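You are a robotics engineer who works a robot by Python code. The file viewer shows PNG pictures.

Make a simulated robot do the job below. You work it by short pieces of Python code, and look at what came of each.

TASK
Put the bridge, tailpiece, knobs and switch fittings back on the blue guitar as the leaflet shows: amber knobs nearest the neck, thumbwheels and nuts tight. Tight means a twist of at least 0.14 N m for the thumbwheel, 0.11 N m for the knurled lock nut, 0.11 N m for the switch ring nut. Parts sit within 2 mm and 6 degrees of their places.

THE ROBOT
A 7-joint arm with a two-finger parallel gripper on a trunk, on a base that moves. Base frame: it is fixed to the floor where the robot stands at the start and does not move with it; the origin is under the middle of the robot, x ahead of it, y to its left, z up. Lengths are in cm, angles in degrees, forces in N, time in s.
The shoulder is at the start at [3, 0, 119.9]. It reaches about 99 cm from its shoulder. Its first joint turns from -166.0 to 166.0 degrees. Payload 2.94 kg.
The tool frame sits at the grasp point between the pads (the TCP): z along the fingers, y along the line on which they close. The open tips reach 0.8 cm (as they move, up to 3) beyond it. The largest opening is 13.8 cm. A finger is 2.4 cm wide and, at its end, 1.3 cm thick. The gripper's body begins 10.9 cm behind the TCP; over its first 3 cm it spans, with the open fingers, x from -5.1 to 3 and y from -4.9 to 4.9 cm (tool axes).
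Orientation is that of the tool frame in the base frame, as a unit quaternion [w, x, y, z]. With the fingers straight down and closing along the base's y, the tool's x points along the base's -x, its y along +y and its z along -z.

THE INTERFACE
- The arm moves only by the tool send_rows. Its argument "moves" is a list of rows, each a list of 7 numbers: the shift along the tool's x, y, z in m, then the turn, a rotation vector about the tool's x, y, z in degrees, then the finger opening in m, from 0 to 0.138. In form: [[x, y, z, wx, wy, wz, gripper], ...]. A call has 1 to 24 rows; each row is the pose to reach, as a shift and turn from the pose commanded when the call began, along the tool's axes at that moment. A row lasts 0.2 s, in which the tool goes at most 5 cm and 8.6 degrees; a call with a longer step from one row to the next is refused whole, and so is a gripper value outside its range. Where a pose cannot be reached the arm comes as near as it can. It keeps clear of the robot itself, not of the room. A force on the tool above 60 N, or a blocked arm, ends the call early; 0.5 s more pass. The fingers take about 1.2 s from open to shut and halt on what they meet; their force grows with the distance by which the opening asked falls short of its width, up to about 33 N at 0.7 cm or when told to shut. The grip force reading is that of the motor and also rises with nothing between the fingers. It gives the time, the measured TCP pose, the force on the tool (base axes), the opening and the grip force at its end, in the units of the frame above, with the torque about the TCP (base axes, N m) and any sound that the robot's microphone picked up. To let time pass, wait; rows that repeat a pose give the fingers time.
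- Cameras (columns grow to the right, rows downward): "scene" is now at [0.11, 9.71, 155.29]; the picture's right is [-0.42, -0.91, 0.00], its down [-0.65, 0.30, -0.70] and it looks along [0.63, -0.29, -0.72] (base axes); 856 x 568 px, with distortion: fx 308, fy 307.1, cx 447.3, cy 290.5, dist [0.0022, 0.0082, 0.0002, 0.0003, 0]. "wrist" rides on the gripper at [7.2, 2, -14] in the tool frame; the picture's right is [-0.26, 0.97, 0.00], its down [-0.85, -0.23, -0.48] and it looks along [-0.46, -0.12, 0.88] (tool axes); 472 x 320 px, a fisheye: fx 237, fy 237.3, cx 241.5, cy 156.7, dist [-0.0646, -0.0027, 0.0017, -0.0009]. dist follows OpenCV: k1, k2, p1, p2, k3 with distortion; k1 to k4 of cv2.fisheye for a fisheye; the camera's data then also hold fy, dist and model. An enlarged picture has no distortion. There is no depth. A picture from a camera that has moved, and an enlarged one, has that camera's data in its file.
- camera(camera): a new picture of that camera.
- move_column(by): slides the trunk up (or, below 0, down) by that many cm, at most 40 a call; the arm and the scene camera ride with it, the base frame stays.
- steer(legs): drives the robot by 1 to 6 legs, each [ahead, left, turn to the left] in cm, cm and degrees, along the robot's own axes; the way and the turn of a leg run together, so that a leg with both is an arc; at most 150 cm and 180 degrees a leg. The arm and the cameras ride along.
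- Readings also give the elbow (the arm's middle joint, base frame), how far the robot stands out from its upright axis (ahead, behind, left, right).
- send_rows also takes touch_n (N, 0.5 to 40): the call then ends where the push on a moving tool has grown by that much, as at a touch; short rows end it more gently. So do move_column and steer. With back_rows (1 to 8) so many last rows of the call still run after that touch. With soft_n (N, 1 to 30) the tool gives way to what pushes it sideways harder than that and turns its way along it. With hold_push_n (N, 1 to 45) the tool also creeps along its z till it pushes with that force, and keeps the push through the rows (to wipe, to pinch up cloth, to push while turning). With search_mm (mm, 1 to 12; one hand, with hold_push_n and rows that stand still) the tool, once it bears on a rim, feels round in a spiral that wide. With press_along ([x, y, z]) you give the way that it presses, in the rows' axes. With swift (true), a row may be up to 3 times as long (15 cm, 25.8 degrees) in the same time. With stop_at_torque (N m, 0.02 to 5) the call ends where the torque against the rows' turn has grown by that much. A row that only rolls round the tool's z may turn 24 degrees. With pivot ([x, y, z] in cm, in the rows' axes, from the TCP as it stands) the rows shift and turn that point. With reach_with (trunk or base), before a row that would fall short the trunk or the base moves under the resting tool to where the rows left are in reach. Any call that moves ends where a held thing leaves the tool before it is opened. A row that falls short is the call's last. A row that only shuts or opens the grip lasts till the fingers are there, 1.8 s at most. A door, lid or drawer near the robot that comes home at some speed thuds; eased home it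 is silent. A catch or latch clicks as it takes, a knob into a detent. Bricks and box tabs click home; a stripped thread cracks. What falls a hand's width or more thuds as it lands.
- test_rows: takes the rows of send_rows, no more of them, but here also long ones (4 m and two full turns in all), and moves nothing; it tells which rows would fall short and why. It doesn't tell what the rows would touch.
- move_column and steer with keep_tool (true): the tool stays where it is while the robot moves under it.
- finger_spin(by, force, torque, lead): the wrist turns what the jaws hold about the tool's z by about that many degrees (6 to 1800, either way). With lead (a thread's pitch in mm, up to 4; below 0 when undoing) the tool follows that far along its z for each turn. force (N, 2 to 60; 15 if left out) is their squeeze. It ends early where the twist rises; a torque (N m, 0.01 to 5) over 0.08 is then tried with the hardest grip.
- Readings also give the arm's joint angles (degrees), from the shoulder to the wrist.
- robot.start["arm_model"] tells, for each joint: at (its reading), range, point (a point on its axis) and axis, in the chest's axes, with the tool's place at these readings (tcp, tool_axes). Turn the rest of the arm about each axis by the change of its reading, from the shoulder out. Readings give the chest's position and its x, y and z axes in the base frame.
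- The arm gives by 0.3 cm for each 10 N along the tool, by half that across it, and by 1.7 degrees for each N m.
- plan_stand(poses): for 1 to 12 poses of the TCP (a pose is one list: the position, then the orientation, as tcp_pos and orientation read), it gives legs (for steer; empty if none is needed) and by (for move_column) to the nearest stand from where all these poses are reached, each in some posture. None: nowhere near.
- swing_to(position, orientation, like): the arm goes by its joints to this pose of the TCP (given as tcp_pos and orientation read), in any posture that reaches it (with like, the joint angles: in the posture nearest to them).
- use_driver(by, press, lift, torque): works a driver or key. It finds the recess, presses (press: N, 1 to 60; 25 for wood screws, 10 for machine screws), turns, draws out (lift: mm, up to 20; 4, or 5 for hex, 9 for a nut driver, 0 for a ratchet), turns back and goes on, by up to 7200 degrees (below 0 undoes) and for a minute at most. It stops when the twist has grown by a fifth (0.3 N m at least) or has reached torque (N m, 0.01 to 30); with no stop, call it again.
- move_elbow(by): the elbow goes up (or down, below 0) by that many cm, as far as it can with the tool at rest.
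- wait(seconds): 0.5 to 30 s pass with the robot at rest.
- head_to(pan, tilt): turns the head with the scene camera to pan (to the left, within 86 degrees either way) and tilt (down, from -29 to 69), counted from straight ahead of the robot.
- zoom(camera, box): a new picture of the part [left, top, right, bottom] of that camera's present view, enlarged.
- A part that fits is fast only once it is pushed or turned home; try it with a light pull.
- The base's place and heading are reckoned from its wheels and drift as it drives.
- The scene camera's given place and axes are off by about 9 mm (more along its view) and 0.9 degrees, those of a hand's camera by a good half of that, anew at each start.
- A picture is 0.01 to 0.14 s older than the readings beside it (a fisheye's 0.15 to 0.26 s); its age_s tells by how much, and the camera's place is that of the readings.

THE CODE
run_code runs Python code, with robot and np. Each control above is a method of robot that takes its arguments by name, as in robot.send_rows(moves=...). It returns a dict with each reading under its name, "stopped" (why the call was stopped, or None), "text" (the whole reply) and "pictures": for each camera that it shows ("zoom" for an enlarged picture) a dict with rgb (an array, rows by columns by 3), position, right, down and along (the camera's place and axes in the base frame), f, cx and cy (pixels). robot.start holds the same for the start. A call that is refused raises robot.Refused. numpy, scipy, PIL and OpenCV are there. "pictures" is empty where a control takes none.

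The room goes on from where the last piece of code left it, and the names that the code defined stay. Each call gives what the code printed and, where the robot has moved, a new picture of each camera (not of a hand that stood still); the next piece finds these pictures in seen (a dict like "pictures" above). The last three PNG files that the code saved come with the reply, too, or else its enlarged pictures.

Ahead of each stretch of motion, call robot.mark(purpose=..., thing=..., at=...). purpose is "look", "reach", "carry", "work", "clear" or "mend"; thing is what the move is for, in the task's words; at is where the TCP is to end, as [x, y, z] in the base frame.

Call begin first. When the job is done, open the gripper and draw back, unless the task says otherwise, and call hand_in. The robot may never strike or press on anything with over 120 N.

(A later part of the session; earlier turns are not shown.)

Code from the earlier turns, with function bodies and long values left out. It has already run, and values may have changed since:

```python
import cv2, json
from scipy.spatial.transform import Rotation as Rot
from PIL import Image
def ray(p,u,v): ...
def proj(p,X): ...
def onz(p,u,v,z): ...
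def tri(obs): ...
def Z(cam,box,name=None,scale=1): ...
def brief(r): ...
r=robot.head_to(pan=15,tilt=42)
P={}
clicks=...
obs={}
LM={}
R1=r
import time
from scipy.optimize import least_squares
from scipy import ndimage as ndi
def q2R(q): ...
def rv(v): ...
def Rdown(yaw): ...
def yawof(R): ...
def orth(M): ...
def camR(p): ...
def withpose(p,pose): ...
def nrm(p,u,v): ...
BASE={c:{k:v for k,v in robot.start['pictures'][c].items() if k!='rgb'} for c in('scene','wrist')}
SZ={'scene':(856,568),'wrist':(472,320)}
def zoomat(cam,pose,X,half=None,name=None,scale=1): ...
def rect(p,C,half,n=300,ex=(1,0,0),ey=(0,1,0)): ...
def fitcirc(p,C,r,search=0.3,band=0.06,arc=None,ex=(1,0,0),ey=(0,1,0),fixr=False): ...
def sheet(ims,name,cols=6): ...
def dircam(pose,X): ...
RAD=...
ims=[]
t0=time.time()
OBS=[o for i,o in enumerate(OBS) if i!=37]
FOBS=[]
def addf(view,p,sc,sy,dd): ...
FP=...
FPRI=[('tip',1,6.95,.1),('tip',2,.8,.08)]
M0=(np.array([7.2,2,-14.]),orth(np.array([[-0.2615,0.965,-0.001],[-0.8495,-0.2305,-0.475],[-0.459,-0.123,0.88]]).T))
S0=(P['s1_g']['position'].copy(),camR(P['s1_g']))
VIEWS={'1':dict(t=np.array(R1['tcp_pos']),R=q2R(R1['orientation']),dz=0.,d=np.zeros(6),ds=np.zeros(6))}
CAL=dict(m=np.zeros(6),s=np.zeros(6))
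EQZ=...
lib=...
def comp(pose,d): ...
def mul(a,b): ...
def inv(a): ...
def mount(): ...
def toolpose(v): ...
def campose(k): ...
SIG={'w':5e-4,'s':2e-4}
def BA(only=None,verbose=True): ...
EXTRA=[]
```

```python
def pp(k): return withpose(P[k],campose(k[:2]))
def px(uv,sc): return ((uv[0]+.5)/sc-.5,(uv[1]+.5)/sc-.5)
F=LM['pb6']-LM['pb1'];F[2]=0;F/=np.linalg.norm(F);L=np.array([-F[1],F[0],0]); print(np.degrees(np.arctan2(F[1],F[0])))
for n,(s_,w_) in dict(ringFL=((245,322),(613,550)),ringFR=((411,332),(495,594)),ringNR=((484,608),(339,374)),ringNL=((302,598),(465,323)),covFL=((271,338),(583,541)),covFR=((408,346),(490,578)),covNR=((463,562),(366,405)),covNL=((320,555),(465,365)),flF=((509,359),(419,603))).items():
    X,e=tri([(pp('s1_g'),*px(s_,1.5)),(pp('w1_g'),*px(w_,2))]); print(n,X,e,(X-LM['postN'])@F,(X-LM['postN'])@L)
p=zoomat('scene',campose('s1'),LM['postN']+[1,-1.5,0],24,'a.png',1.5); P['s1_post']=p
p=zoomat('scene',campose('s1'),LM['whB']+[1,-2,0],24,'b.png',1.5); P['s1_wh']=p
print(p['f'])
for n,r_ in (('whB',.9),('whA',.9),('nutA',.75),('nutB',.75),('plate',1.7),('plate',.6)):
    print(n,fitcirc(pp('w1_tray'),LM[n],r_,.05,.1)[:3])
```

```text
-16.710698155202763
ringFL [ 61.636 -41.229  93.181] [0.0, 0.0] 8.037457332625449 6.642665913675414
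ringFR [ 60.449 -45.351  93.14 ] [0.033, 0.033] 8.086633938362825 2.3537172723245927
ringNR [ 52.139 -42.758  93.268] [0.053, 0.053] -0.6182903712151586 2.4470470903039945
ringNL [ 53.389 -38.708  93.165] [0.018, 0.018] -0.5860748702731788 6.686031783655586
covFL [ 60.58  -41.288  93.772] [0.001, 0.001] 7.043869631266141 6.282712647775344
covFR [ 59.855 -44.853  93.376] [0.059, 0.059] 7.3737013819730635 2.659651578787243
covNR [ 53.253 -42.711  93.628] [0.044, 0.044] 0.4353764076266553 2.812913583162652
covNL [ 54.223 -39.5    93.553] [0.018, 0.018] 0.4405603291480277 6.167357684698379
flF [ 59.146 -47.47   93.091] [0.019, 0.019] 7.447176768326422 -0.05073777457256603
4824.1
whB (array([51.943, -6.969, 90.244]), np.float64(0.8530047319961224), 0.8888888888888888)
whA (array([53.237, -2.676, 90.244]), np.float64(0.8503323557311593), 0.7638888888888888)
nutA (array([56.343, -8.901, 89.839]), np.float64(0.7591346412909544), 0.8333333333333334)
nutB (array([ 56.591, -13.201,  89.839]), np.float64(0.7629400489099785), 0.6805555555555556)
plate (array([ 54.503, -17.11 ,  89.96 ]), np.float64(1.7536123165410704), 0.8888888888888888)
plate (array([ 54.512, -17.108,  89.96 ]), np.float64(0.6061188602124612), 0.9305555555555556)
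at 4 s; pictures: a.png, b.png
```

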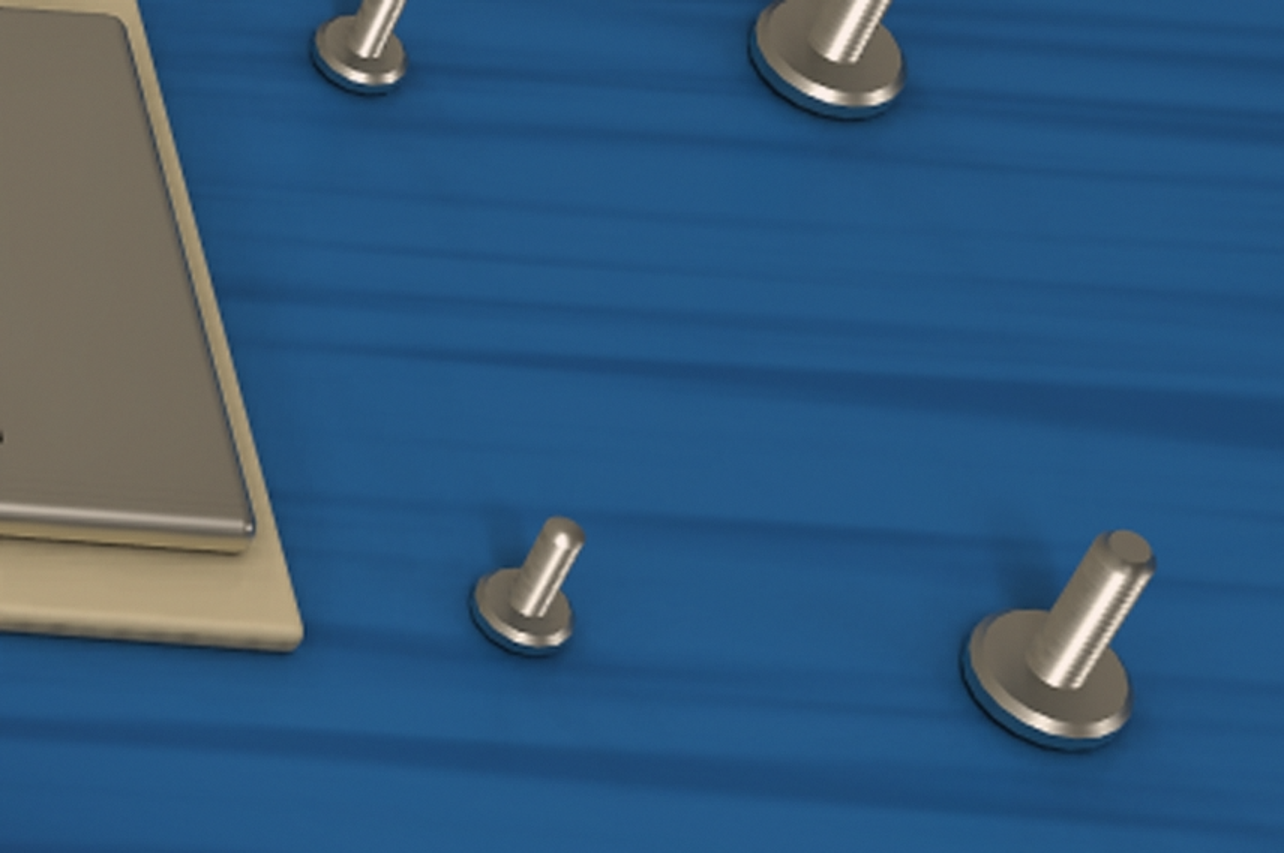

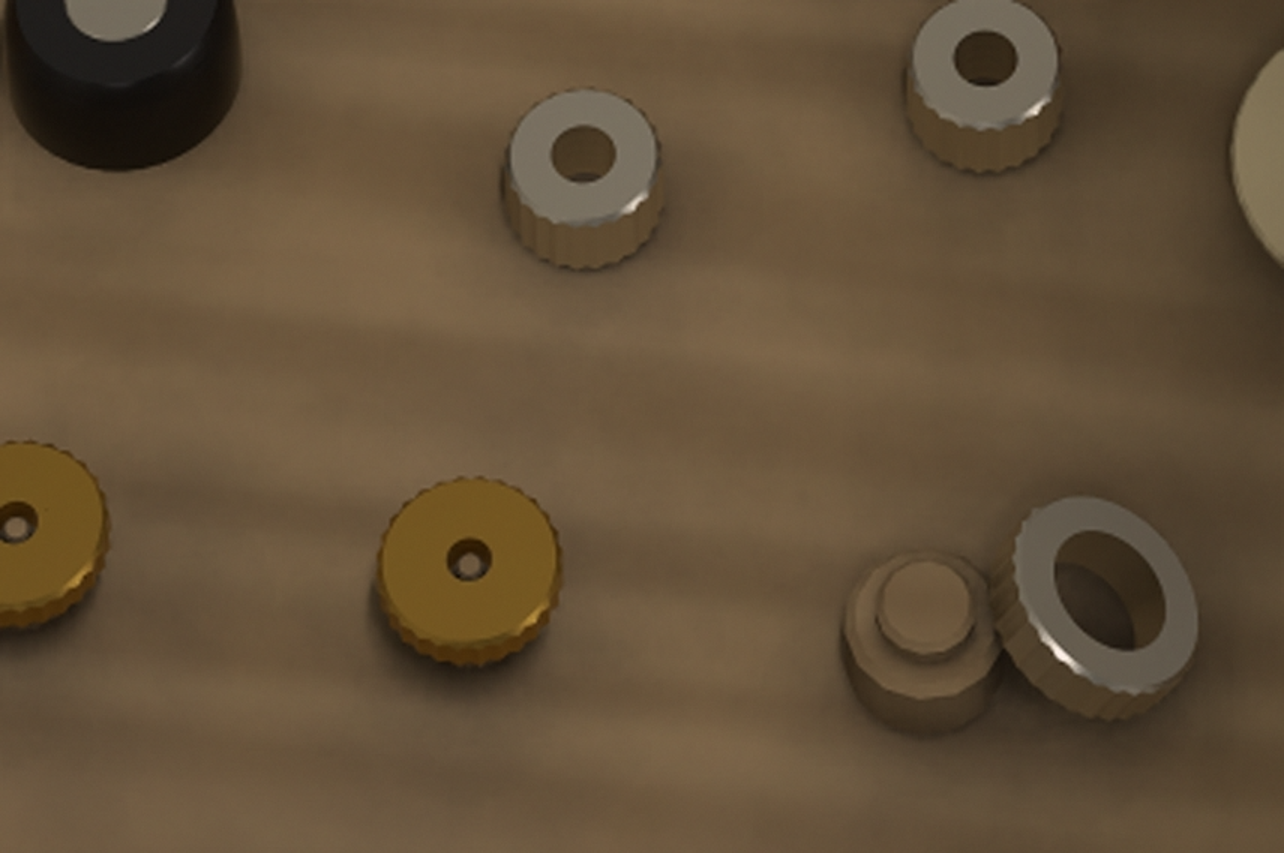

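```python
lib=r'''
def readpose(r): return (np.array(r['tcp_pos'],float),q2R(r['orientation']))
def show(r):
    R=q2R(r['orientation'])
    print('t',r['time_s'],'stop',r['stopped'],'tcp',r['tcp_pos'],'yaw %.2f'%yawof(R),'tilt',np.degrees(R[:2,2]),'F',r['wrist_force'],'T',r['ft_torque'],'w',r['grip_width'],r['grip_force'],'q',r['joint angles'],'chest',r['chest position'][2])
    ex={k:v for k,v in r.items() if k not in robot.start}
    if ex: print('   ',ex)
def after(r):
    ST['r']=r; ST['pose']=readpose(r); show(r); return r
def rowto(a,pose,g):
    d=mul(inv(a),pose); return [float(x) for x in np.r_[d[0]/100,np.degrees(Rot.from_matrix(d[1]).as_rotvec()),g/100]]
def path(pos,R,g=None,via=(),step=3.6,astep=7.,nmin=2,rspan=(0,1)):
    a=ST['pose']; g0=ST['g']; g=g0 if g is None else g
    pts=np.array([a[0]]+[np.array(v,float) for v in via]+[np.array(pos,float)])
    for _ in range(5 if via else 0):
        q=[pts[0]]
        for i in range(len(pts)-1):
            d=pts[i+1]-pts[i]; k=min(.25,5/max(np.linalg.norm(d),1e-6)); q+=[pts[i]+k*d,pts[i+1]-k*d]
        pts=np.array(q+[pts[-1]])
    s=np.r_[0,np.cumsum(np.linalg.norm(np.diff(pts,axis=0),axis=1))]
    w=Rot.from_matrix(a[1].T@R).as_rotvec(); ang=np.degrees(np.linalg.norm(w))/(rspan[1]-rspan[0])
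    n=min(24,max(nmin,int(np.ceil(max(s[-1]/step,ang/astep)*1.3)))); rows=[]
    for i in range(1,n+1):
        t=i/n; u=t-.3*np.sin(2*np.pi*t)/(2*np.pi); ur=np.clip((u-rspan[0])/(rspan[1]-rspan[0]),0,1)
        p=np.array([np.interp(u*s[-1],s,pts[:,k]) for k in range(3)])
        rows.append(rowto(a,(p,a[1]@Rot.from_rotvec(w*ur).as_matrix()),g0+(g-g0)*min(1,1.3*ur)))
    return rows
def send(rows,**kw):
    r=robot.send_rows(moves=rows,**kw); ST['g']=rows[-1][6]*100; return after(r)
def go(pos,R,g=None,via=(),step=3.6,astep=7.,nmin=2,rspan=(0,1),**kw):
    if np.isscalar(R): R=Rdown(R)
    return send(path(pos,R,g,via,step,astep,nmin,rspan),**kw)
def mark(p,t,at): robot.mark(purpose=p,thing=t,at=[round(float(x),2) for x in at])
def newview():
    v=str(len(VIEWS)+1); t,R=readpose(ST['r']); dz=ST['r']['trunk travel left (down, up)'][1]-3.4
    VIEWS[v]=dict(t=t,R=R,dz=-dz,d=np.zeros(6),ds=np.zeros(6),w=ST['r']['grip_width']); ST['v']=v; return v
'''
open('lib3.py','w').write(lib); exec(lib)
ST=dict(r=R1,pose=readpose(R1),g=13.8)
tgt=np.r_[LM['whB'][:2],96.]
print(robot.test_rows(moves=path(tgt,Rdown(-16.7),3.0))['text'])
mark('reach','thumbwheel',tgt)
r=go(tgt,-16.7,3.0,via=[[52,-9,106]])
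```

```text
every row is in reach
t 6.0 stop None tcp [51.67, -7.13, 95.94] yaw -16.55 tilt [ 0.113 -0.016] F [0.2, -0.6, -0.8] T [0.04, 0.0, 0.03] w 3.01 0.1 q [-60.9, 30.1, -22.3, 117.0, 18.9, 36.1, 16.3] chest 119.91
    {"joints allow a turn about the tool's z of": [190.0, -260.0]}
at 6 s; pictures: scene, wrist
```

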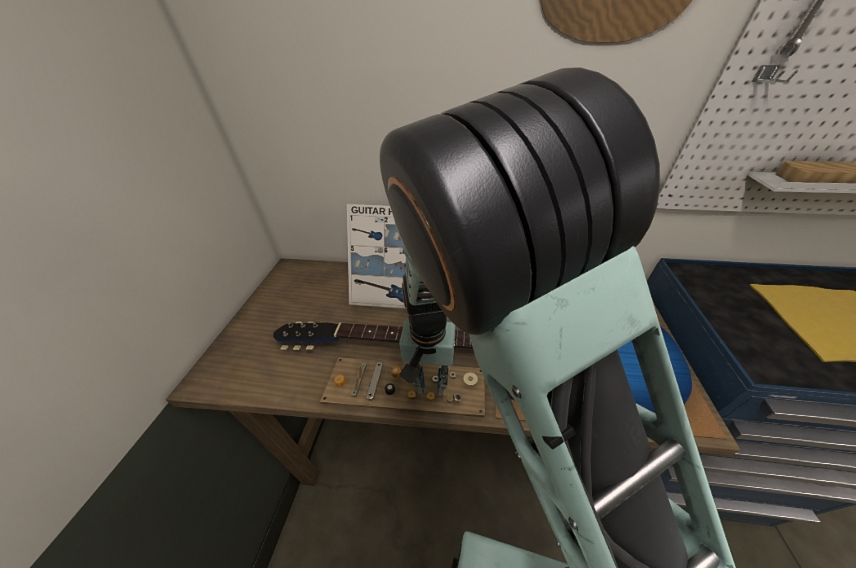

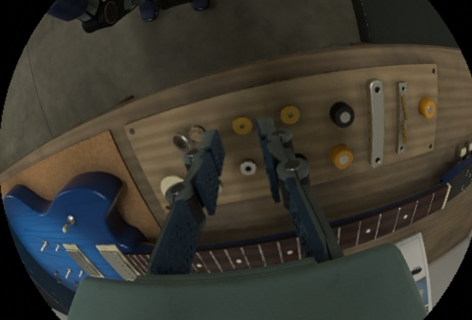

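```python
RAD.update(scrNR=.345,scrFR=.345,scrNL=.345,scrFL=.345,amberA=.555,amberB=.555,blackA=.555,blackB=.555,nutA=.32,nutB=.32,plate=1.745,whA=.215,whB=.215,brN=.235,brF=.235,tpN=.33,tpF=.33)
for i in range(1,7):
    RAD['pb%d'%i]=.172; RAD['pn%d'%i]=.172
    if 1<i<6: LM['pn%d'%i]=LM['pn1']+(LM['pn6']-LM['pn1'])*(i-1)/5
lib=r'''
def inpic(p,X,m):
    if p is None: return False
    d=np.array(X)-p['position']; zc=d@p['along']
    u,v=proj(p,X)[0]; k=m*p['f']*np.linalg.norm(d)/zc**2; h,w=p['rgb'].shape[:2]
    return zc>0 and k<u<w-k and k<v<h-k
def observe(k,names,search=.3,qmin=.5,store=True):
    cam='wrist' if k[0]=='w' else 'scene'; pose=campose(k); ims=[]
    pics=PICS.setdefault(k,[])
    OBS[:]=[o for o in OBS if not(o[0]==k and o[1] in names)]
    for n in names:
        p=next((q for q in (withpose(q,pose) for q in pics) if inpic(q,LM[n],RAD[n]+.35)),None)
        if p is None:
            p=zoomat(cam,pose,LM[n],36 if cam=='wrist' else 60)
            if not inpic(p,LM[n],RAD[n]): continue
            pics.append(p)
        X,rad,q,vis=fitcirc(p,LM[n],RAD[n],search=search,band=.04)
        ok=q>=qmin and abs(rad-RAD[n])<.025
        ims.append((('' if ok else 'NO ')+k+n+' %.3f %.2f'%(rad,q),vis))
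        if ok and store: OBS.append((k,n,dircam(pose,X),1.))
    return ims
def findcaps(k,guess,search=.3):
    # guess: y,z of the distal pin cap
    cam='wrist' if k[0]=='w' else 'scene'; pose=campose(k); T=toolpose(k[1:]); out=[]
    for sy in (1,-1):
        C=T[0]+T[1]@np.array([FP['capD'][0],sy*guess[0],guess[1]])
        p=zoomat(cam,pose,C,30 if cam=='wrist' else 50)
        X,rad,q,vis=fitcirc(p,C,CAPR,search=search,band=.05,ex=T[1][:,1],ey=T[1][:,2])
        out.append((sy,T[1].T@(X-T[0]),rad,q,vis,dircam(pose,X)))
    return out
'''
open('lib4.py','w').write(lib); exec(lib); PICS={}; CAPR=.4
v=newview()
TRAY=['scrNR','scrFR','scrNL','scrFL','amberA','amberB','blackA','blackB','nutA','nutB','plate','whA','whB','brN','brF','tpN','tpF']
POLES=['pb%d'%i for i in range(1,7)]+['pn%d'%i for i in range(1,7)]
ims=observe('w'+v,TRAY+POLES,.35)+observe('s'+v,TRAY,.15)
sheet(ims,'a.png',8)
P['w2_f']=Z('wrist',[180,105,310,225],'b.png',2)
P['s2_f']=Z('scene',[400,355,470,405],'c.png',1.5)
```

```text
at 6 s; pictures: a.png, b.png, c.png
```

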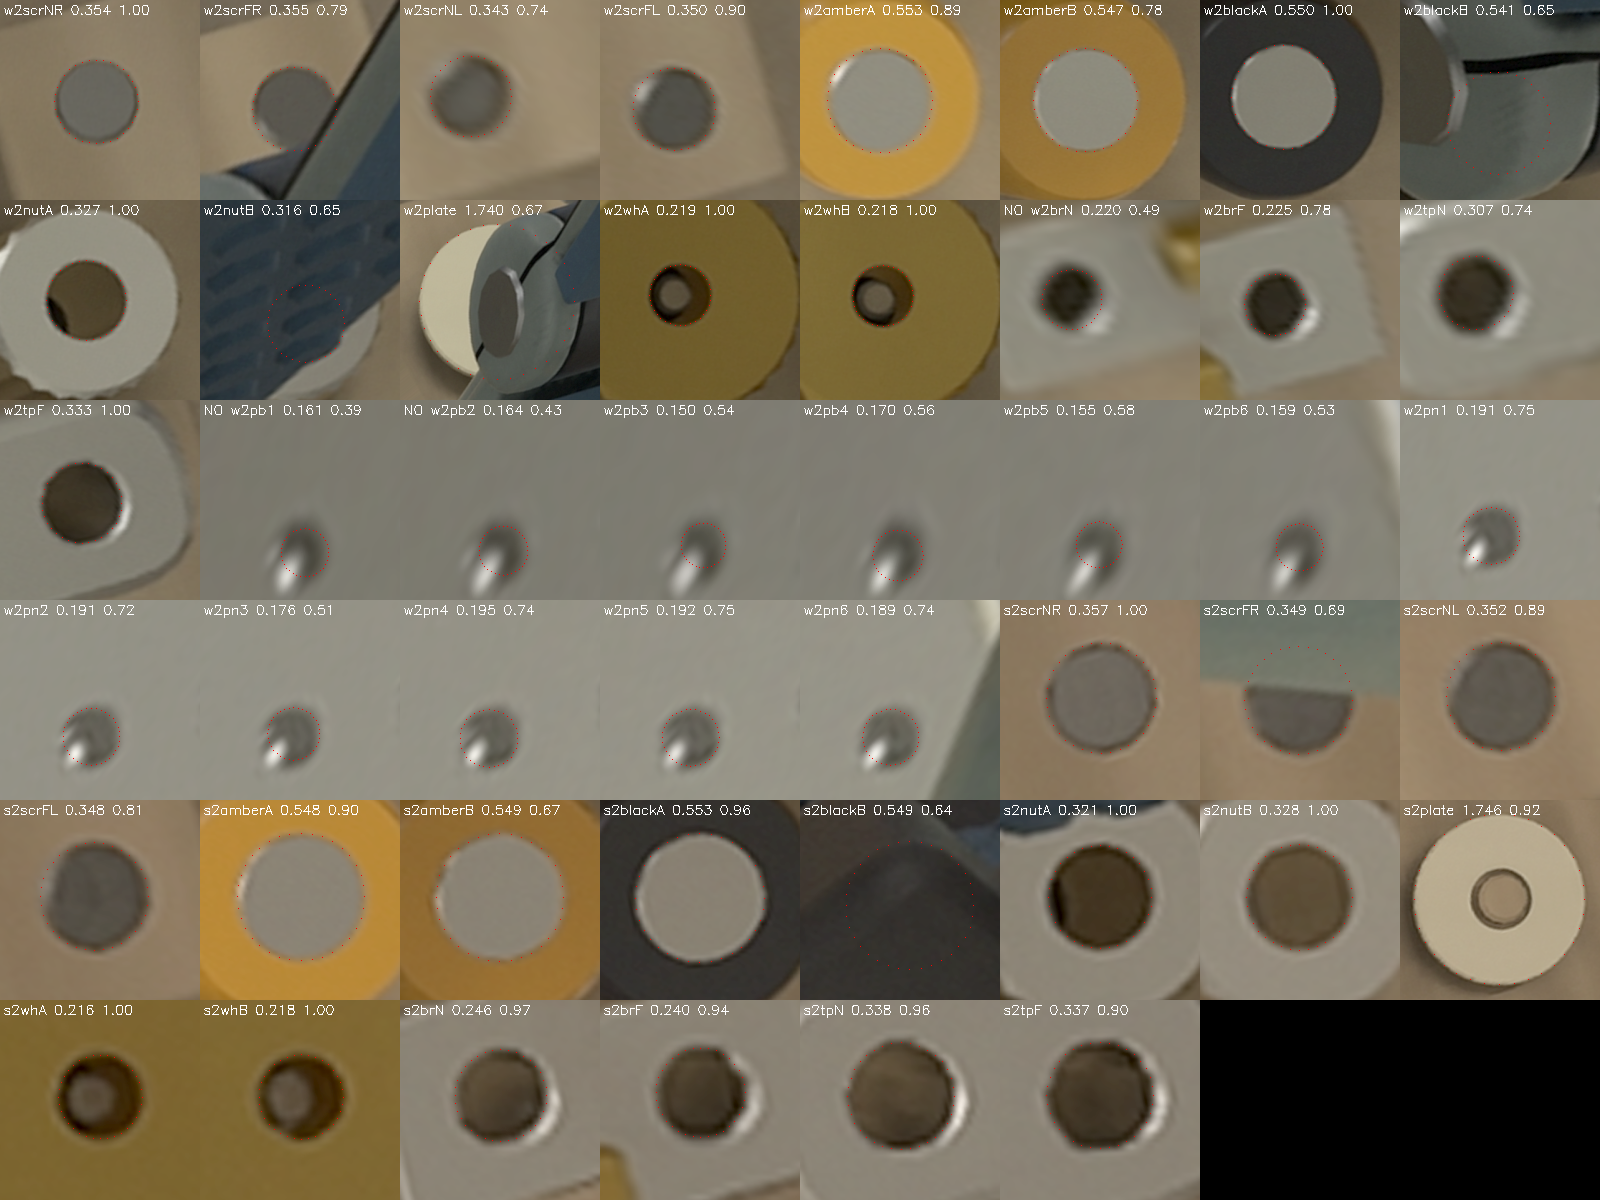

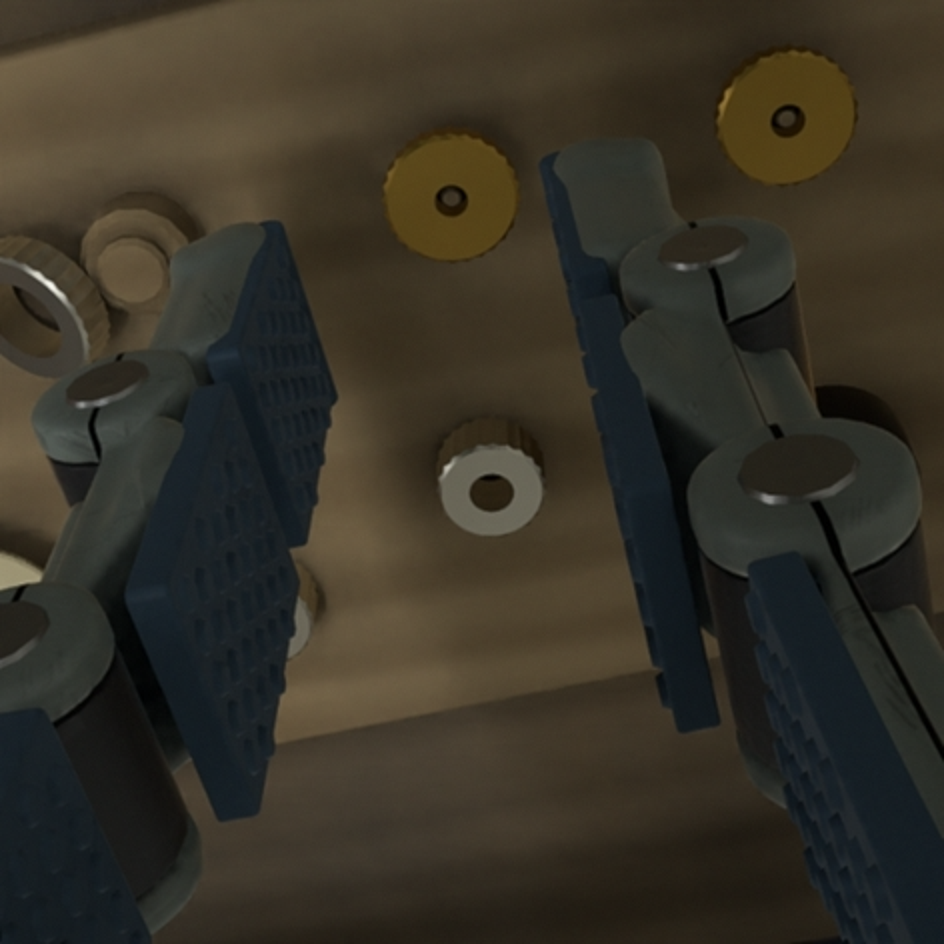

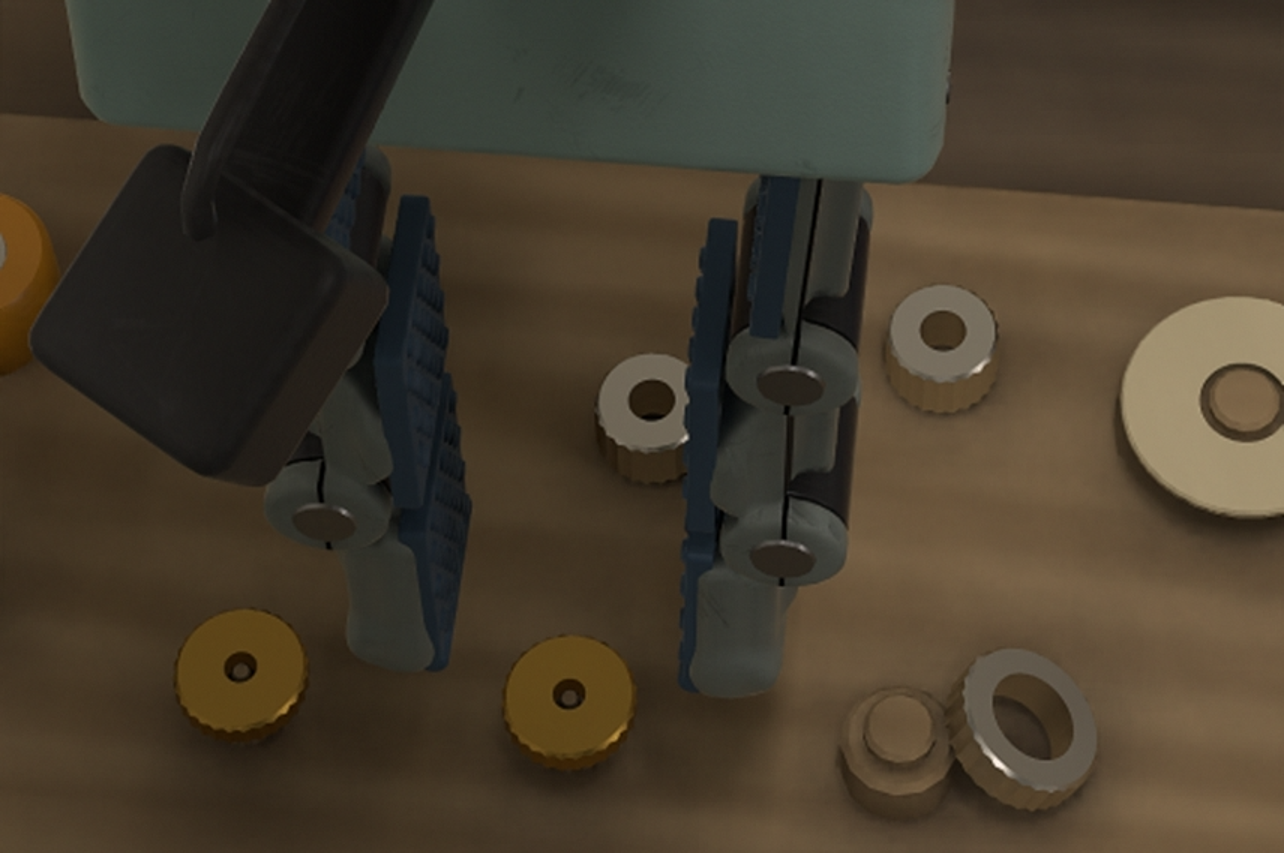

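```python
src=open('lib1.py').read()
src=src.replace("return X,c[2]*res,float(np.mean(e<0.015)),vis","return X,c[2]*res,q,vis").replace("    X=np.array(C)+(c[0]-c0)*res","""    smp=lambda dr:np.stack([ndi.map_coordinates(f[...,j],[c[1]+(c[2]+dr/res)*sa,c[0]+(c[2]+dr/res)*ca],order=1) for j in range(3)],1)
    dc=smp(.04)-smp(-.04); md=np.median(dc,axis=0); md/=np.linalg.norm(md)+1e-9
    q=float(np.mean((e<0.018)&(dc@md>10)))
    X=np.array(C)+(c[0]-c0)*res""")
open('lib1.py','w').write(src); exec(src)
def drop(k,names): OBS[:]=[o for o in OBS if not(o[0]==k and o[1] in names)]
drop('w2',['blackB','nutB','plate']+POLES[:6]+['pn3']); drop('s2',['blackB','scrFR'])
OBS[:]=[(o[0],o[1],o[2],.5) if o[0]=='w2' and o[1] in POLES else o for o in OBS]
addf('w2',P['w2_f'],2,-1,{('capD2',1):(106,382),('tip2',1):(281,222),('db2',1):(242,349),('db2',-1):(306,544),('mb2',1):(166,597),('mb2',-1):(258,814),('mt2',1):(230,384)})
addf('w2',P['w2_f'],2,1,{('capD2',1):(703,245),('capM2',1):(797,466),('tip2',1):(541,161),('mb2',-1):(678,730),('mt2',1):(580,301)})
addf('s2',P['s2_f'],1.5,1,{('capD2',1):(323,523),('tip2',1):(447,669),('mb2',1):(407,364),('mb2',-1):(428,198)})
addf('s2',P['s2_f'],1.5,-1,{('capD2',1):(781,560),('capM2',1):(790,387),('tip2',1):(680,688),('mb2',1):(692,380),('mb2',-1):(710,220)})
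for n in ('capD','capM','tip','db','mt','mb'): FP[n+'2']=FP[n]+[0,-5.4,2.1]
FPRI=[('tip',2,.8,.08)]
EXTRA=[lambda:np.array([(FP['capD'][1]-FP['capD2'][1]-(13.8-3.01)/2)/.04,(FP['capD'][0]-FP['capD2'][0])/.005,(FP['capM'][0]-FP['capM2'][0])/.005,(FP['capD'][0]-FP['capM'][0])/.01]+[(FP[n][2]-FP['capD'][2]-FP[n+'2'][2]+FP['capD2'][2])/.03 for n in ('capM','tip','db','mb','mt')]+[(FP[n][0]-FP[n+'2'][0])/.02 for n in ('tip','db','mb','mt')])]
BA()
for n in LM: print(n,LM[n])
print(FP); T=toolpose('2'); print(T[0],yawof(T[1]),np.degrees(T[1][:2,2]))
print(np.linalg.norm(LM['brN']-LM['brF']),np.linalg.norm(LM['tpN']-LM['tpF']),np.linalg.norm(LM['pb1']-LM['pb6']))
```

```text
chi2 49.0 dof 191  med err 0.0077 cm
worst [('s1', 'tip', np.float64(0.115), np.float64(1.5)), ('s1', 'scrFL', np.float64(0.023), np.float64(1.3)), ('w1', 'capM', np.float64(0.016), np.float64(1.1)), ('w2', 'tpN', np.float64(0.013), np.float64(1.1)), ('w2', 'tpF', np.float64(0.014), np.float64(1.0)), ('s1', 'tip', np.float64(0.074), np.float64(1.0))]
mount [ 0.17   0.006 -0.302  0.182  0.053 -0.995] [0.05  0.024 0.114 0.067 0.112 0.07 ]
scene [ 0.708  0.938  0.282 -0.343  0.95  -0.643] [0.143 0.105 0.174 0.073 0.114 0.097]
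1 [-0.017 -0.027 -0.016  0.017 -0.054  0.19 ] [ 0.01   0.    -0.01  -0.004  0.002 -0.007]
2 [ 0.015  0.025  0.016 -0.042  0.067 -0.163] [-0.009  0.001  0.012  0.003 -0.001  0.006]
amberB [60.273  0.372 90.236]
blackB [58.789 -4.452 90.235]
blackA [55.893  2.104 90.235]
nutA [56.257 -8.917 89.769]
nutB [ 56.517 -13.226  89.768]
plate [ 54.43  -17.139  89.871]
whA [53.126 -2.687 90.187]
whB [51.837 -6.987 90.188]
scrNR [ 46.52  -17.483  88.876]
scrFR [ 56.649 -20.514  88.876]
peg [ 50.543 -11.302  90.205]
amberA [60.475 13.772 90.236]
scrNL [56.86  17.103 88.876]
scrFL [66.975 14.06  88.876]
brN [56.501 10.338 89.649]
brF [63.547  8.22  89.65 ]
tpN [54.972  6.634 90.046]
tpF [62.795  4.289 90.049]
pb1 [ 54.795 -40.572  93.603]
pb2 [ 55.753 -40.859  93.602]
pb3 [ 56.705 -41.142  93.602]
pb4 [ 57.661 -41.427  93.602]
pb5 [ 58.614 -41.71   93.601]
pb6 [ 59.566 -41.993  93.603]
postF [ 59.072 -47.48   94.374]
studF [ 57.976 -52.565  95.249]
sw [ 49.651 -33.297  95.516]
k3 [ 61.719 -56.374  93.971]
k4 [ 64.43  -61.132  93.971]
pn1 [ 57.601 -31.203  93.599]
pn6 [ 62.367 -32.629  93.6  ]
postN [ 52.019 -45.396  94.374]
studN [ 50.2   -50.242  95.249]
k1 [ 57.436 -61.779  93.971]
k2 [ 60.147 -66.558  93.971]
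pn2 [ 58.548 -31.46   93.601]
pn3 [ 59.532 -31.716  93.708]
pn4 [ 60.442 -32.025  93.601]
pn5 [ 61.411 -32.319  93.601]
{'capD': array([ 1.319,  8.26 , -2.813]), 'capM': array([ 1.318,  8.356, -6.819]), 'tip': array([1.181, 6.907, 0.814]), 'db': array([ 1.147,  7.024, -2.412]), 'mt': array([ 1.152,  7.025, -3.131]), 'mb': array([ 1.133,  7.1  , -6.425]), 'capD2': array([ 1.319,  2.878, -0.684]), 'capM2': array([ 1.318,  2.97 , -4.691]), 'tip2': array([1.18 , 1.523, 2.942]), 'db2': array([ 1.149,  1.642, -0.283]), 'mt2': array([ 1.156,  1.67 , -0.997]), 'mb2': array([ 1.128,  1.747, -4.302])}
[51.685 -7.105 95.956] -16.7146449150483 [ 0.046 -0.059]
7.35763217860112 8.166222029237685 4.978082765447342
at 6 s; pictures: none, as the robot has not moved
```

```python
src=open('lib2.py').read().replace("[.04]*3+[.08]*3","[.08]*3+[.12]*3"); open('lib2.py','w').write(src); exec(src)
BA(verbose=False)
def edgez(p,uv,C,r):
    o,d=ray(p,*uv); h=d[:2]/np.linalg.norm(d[:2]); t=((C[:2]-o[:2])@h-r)/np.linalg.norm(d[:2]); return (o+t*d)[2]
print('wheel bottom',edgez(pp('s1_wh'),px((470,665),1.5),LM['whB'],.9),edgez(pp('s2_f'),px((570,769),1.5),LM['whB'],.9),LM['whB'])
print('nut bottom',edgez(pp('s1_wh'),px((584,268),1.5),LM['nutA'],.8),LM['nutA'],LM['scrNR'])
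print('peg shoulder',edgez(pp('s1_wh'),px((922,697),1.5),LM['peg'],.75),edgez(pp('s1_wh'),px((922,736),1.5),LM['peg'],.75))
ST['pose']=toolpose('2')
tgt=LM['whB']+[0,0,-.5+2.92]
mark('reach','thumbwheel',tgt)
r=go(tgt,-16.7,3.0,step=1.2)
v=newview()
ims=observe('w'+v,TRAY,.3)+observe('s'+v,TRAY,.15)
BA(only=v); T=toolpose(v); print(T[0],tgt,yawof(T[1]),np.degrees(T[1][:2,2]),'wheel in tool',T[1].T@(LM['whB']-T[0]))
for k in 'ws':
    for c in findcaps(k+v,FP['capD2'][1:],.12): print(k,c[:4]); ims.append(('cap',c[4]))
sheet(ims,'a.png',8)
```

```text
wheel bottom 89.82074504874221 89.82405562378064 [51.843 -6.977 90.193]
nut bottom 88.91521319561886 [56.264 -8.906 89.778] [ 46.523 -17.473  88.889]
peg shoulder 89.65257705634801 88.86978553040933
t 7.1 stop None tcp [52.0, -6.89, 92.62] yaw -16.55 tilt [ 0.113 -0.016] F [0.0, 0.3, 0.2] T [0.02, -0.03, -0.01] w 3.01 0.1 q [-58.8, 34.6, -19.6, 116.6, 21.2, 31.9, 14.7] chest 119.91
    {"joints allow a turn about the tool's z of": [190.0, -260.0]}
chi2 8.9 dof 58  med err 0.0046 cm
worst [('w3', 'plate', np.float64(0.015), np.float64(1.3)), ('s3', 'scrFL', np.float64(0.014), np.float64(0.8)), ('s3', 'tpN', np.float64(0.013), np.float64(0.8)), ('w3', 'amberB', np.float64(0.008), np.float64(0.7)), ('w3', 'scrFR', np.float64(0.01), np.float64(0.7)), ('s3', 'plate', np.float64(0.01), np.float64(0.7))]
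3 [-0.006  0.072  0.051  0.088 -0.079  0.006] [-0.004 -0.     0.001 -0.    -0.004  0.002]
[51.994 -6.818 92.671] [51.843 -6.977 92.613] -16.545775642662257 [0.192 0.071] wheel in tool [ 0.107 -0.202  2.477]
w (1, array([ 1.325,  2.868, -0.658]), np.float64(0.3938377752611999), 0.9305555555555556)
w (-1, array([ 1.325, -2.903, -0.636]), np.float64(0.3940144671779079), 0.8472222222222222)
s (1, array([ 1.325,  2.85 , -0.608]), np.float64(0.41313654280381334), 0.19444444444444445)
s (-1, array([ 1.325, -2.912, -0.529]), np.float64(0.3897536601186275), 0.7638888888888888)
at 7 s; pictures: scene, wrist, a.png
```

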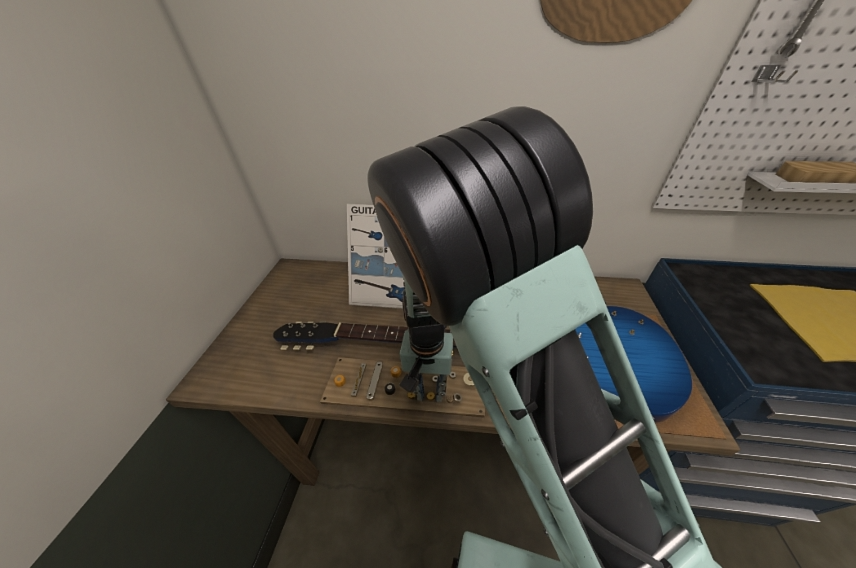

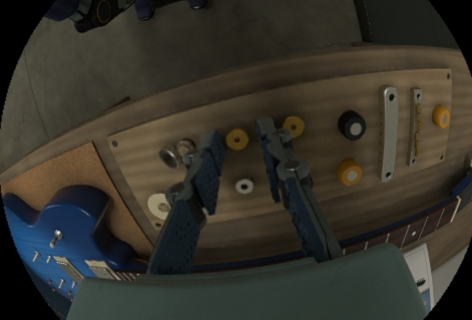

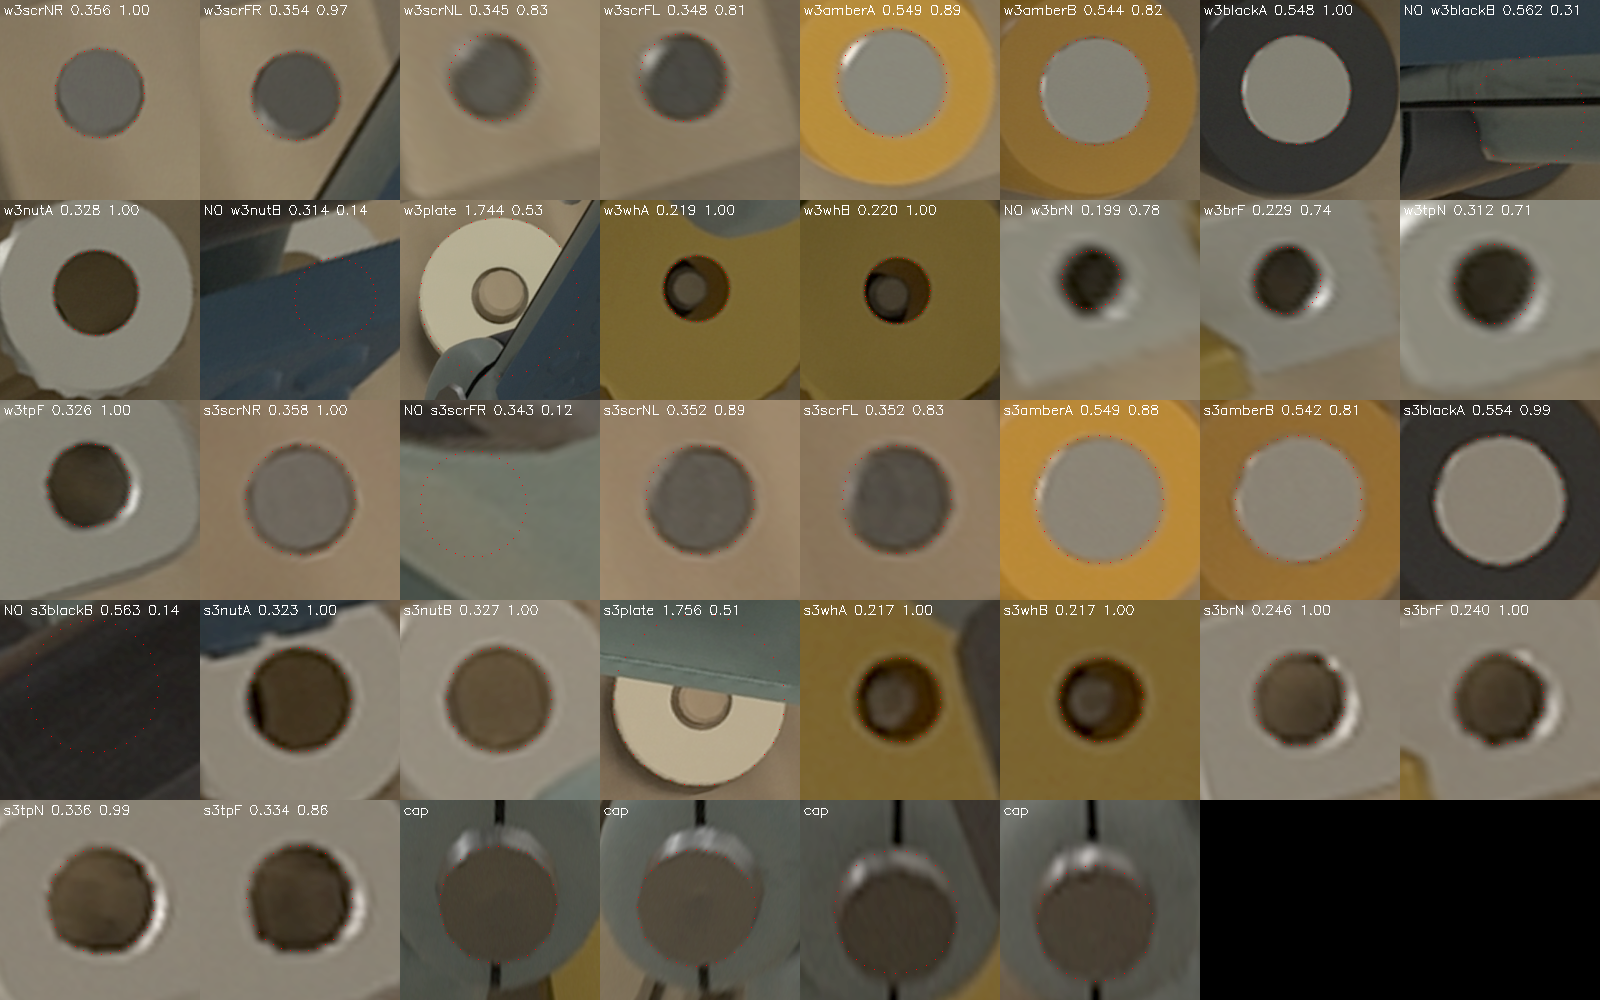

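```python
lib=r'''
def intool(X,T=None):
    T=T or toolpose(ST['v']); return T[1].T@(np.array(X)-T[0])
def locate(names,snames=(),search=.3,name=None,qmin=.6):
    v=newview(); ims=observe('w'+v,names,search,qmin)
    if snames: ims+=observe('s'+v,snames,.15,qmin)
    BA(only=v); T=toolpose(v); ST['pose']=T
    print('n obs',sum(o[0]=='w'+v for o in OBS),'TOOL',T[0],'yaw %.2f'%yawof(T[1]),'tilt',np.degrees(T[1][:2,2]))
    if name: sheet(ims,name,8)
    return ims
'''
open('lib5.py','w').write(lib); exec(lib)
ST['pose']=toolpose('3')
tgt=np.r_[LM['whB'][:2],92.66]+.018*L
mark('reach','thumbwheel',tgt)
r=go(tgt,-16.6,2.3)
ims=locate(TRAY); print('wheel in tool',intool(LM['whB']))
for c in findcaps('w'+ST['v'],[2.52,-.68],.12): print(c[:4])
Z('wrist',[195,105,285,195],'a.png',2);
```

```text
t 7.8 stop None tcp [51.9, -6.94, 92.7] yaw -16.55 tilt [0.243 0.08 ] F [0.5, 1.2, 0.2] T [0.02, 0.01, 0.05] w 2.29 0.1 q [-58.8, 34.2, -19.6, 117.0, 21.1, 31.9, 14.6] chest 119.91
    {"joints allow a turn about the tool's z of": [190.0, -260.0]}
chi2 5.9 dof 32  med err 0.0063 cm
worst [('w4', 'tpN', np.float64(0.017), np.float64(1.6)), ('w4', 'scrNL', np.float64(0.011), np.float64(0.7)), ('w4', 'scrFR', np.float64(0.009), np.float64(0.6)), ('w4', 'blackA', np.float64(0.006), np.float64(0.6)), ('w4', 'tpF', np.float64(0.007), np.float64(0.6)), ('w4', 'whB', np.float64(0.005), np.float64(0.5))]
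4 [-0.019  0.023 -0.01   0.034 -0.106  0.03 ] [0. 0. 0. 0. 0. 0.]
n obs 13 TOOL [51.881 -6.917 92.69 ] yaw -16.52 tilt [0.35  0.114]
wheel in tool [ 0.032 -0.078  2.497]
(1, array([ 1.325,  2.517, -0.69 ]), np.float64(0.39350864194489943), 0.9583333333333334)
(-1, array([ 1.325, -2.548, -0.674]), np.float64(0.3936912714459896), 0.8333333333333334)
at 8 s; pictures: scene, wrist, a.png
```

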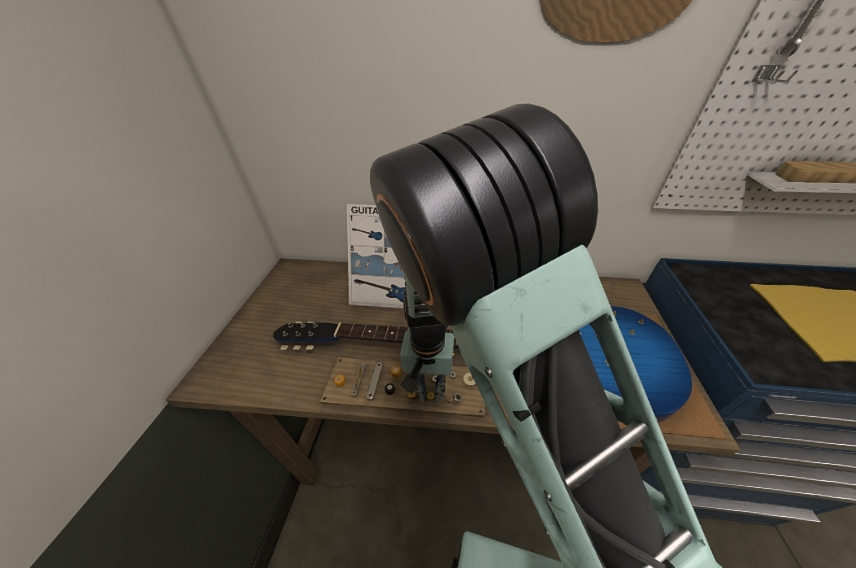

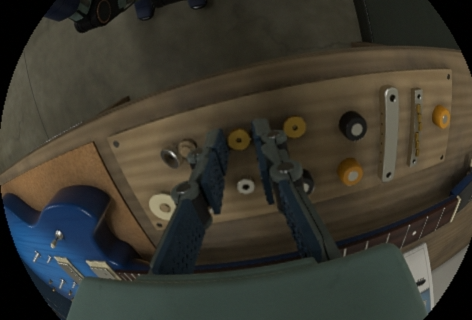

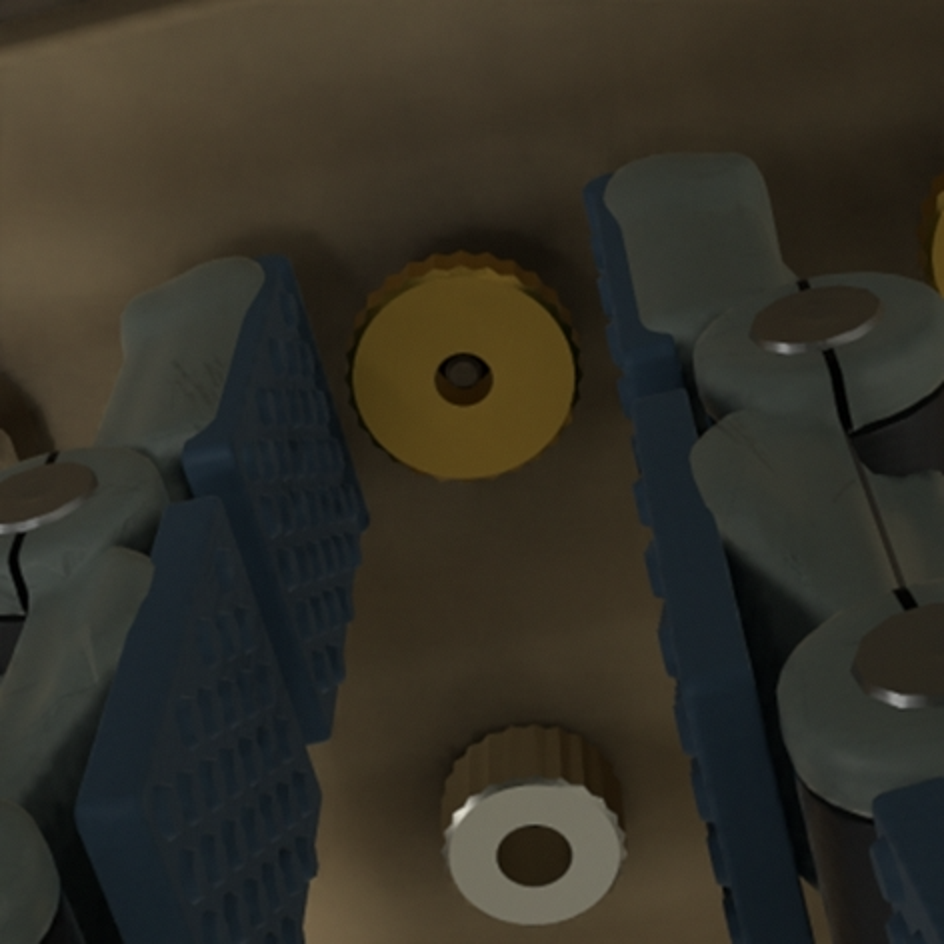

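```python
mark('reach','thumbwheel',tgt)
r=send([[.0003,-.0006,.0005,0,0,0,.0135],[.0003,-.0006,.0005,0,0,0,.0135]])
TRAY.remove('whB')
ims=locate(TRAY)
def held(zt,rad,search=.2,xy=(0,0),band=.04,arc=None,cam='w'):
    T=toolpose(ST['v']); pose=campose(cam+ST['v']); C=T[0]+T[1]@np.array([xy[0],xy[1],zt])
    p=zoomat('wrist' if cam=='w' else 'scene',pose,C,30 if cam=='w' else 50)
    X,r_,q,vis=fitcirc(p,C,rad,search=search,band=band,ex=T[1][:,0],ey=T[1][:,1],arc=arc)
    print('held',intool(X),'world',X,'r %.3f q %.2f'%(r_,q)); return intool(X),vis
held(intool(LM['whB'])[2],.218)
for c in findcaps('w'+ST['v'],[2.2,-.72],.15): print(c[:4])
Z('wrist',[195,105,285,195],'a.png',2);
```

```text
t 8.5 stop None tcp [51.92, -7.09, 92.75] yaw -16.68 tilt [-0.324  0.163] F [0.7, 0.6, 2.8] T [0.04, 0.0, 0.04] w 1.7 12.2 q [-58.3, 34.3, -19.5, 116.7, 21.2, 32.5, 14.2] chest 119.91
    {"joints allow a turn about the tool's z of": [190.0, -260.0]}
chi2 13.6 dof 34  med err 0.0054 cm
worst [('w5', 'plate', np.float64(0.012), np.float64(1.0)), ('w5', 'tpN', np.float64(0.011), np.float64(1.0)), ('w5', 'scrFR', np.float64(0.013), np.float64(0.9)), ('w5', 'amberA', np.float64(0.013), np.float64(0.9)), ('w5', 'blackB', np.float64(0.009), np.float64(0.8)), ('w5', 'scrFL', np.float64(0.013), np.float64(0.8))]
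5 [-0.115  0.053  0.011  0.116 -0.148  0.214] [0. 0. 0. 0. 0. 0.]
n obs 14 TOOL [51.805 -7.037 92.761] yaw -16.47 tilt [-0.176  0.278]
held [-0.052 -0.011  2.568] world [51.844 -7.049 90.193] r 0.221 q 1.00
(1, array([ 1.325,  2.188, -0.744]), np.float64(0.39252371163509076), 0.8888888888888888)
(-1, array([ 1.325, -2.212, -0.736]), np.float64(0.3938984853984912), 0.8472222222222222)
at 9 s; pictures: scene, wrist, a.png
```

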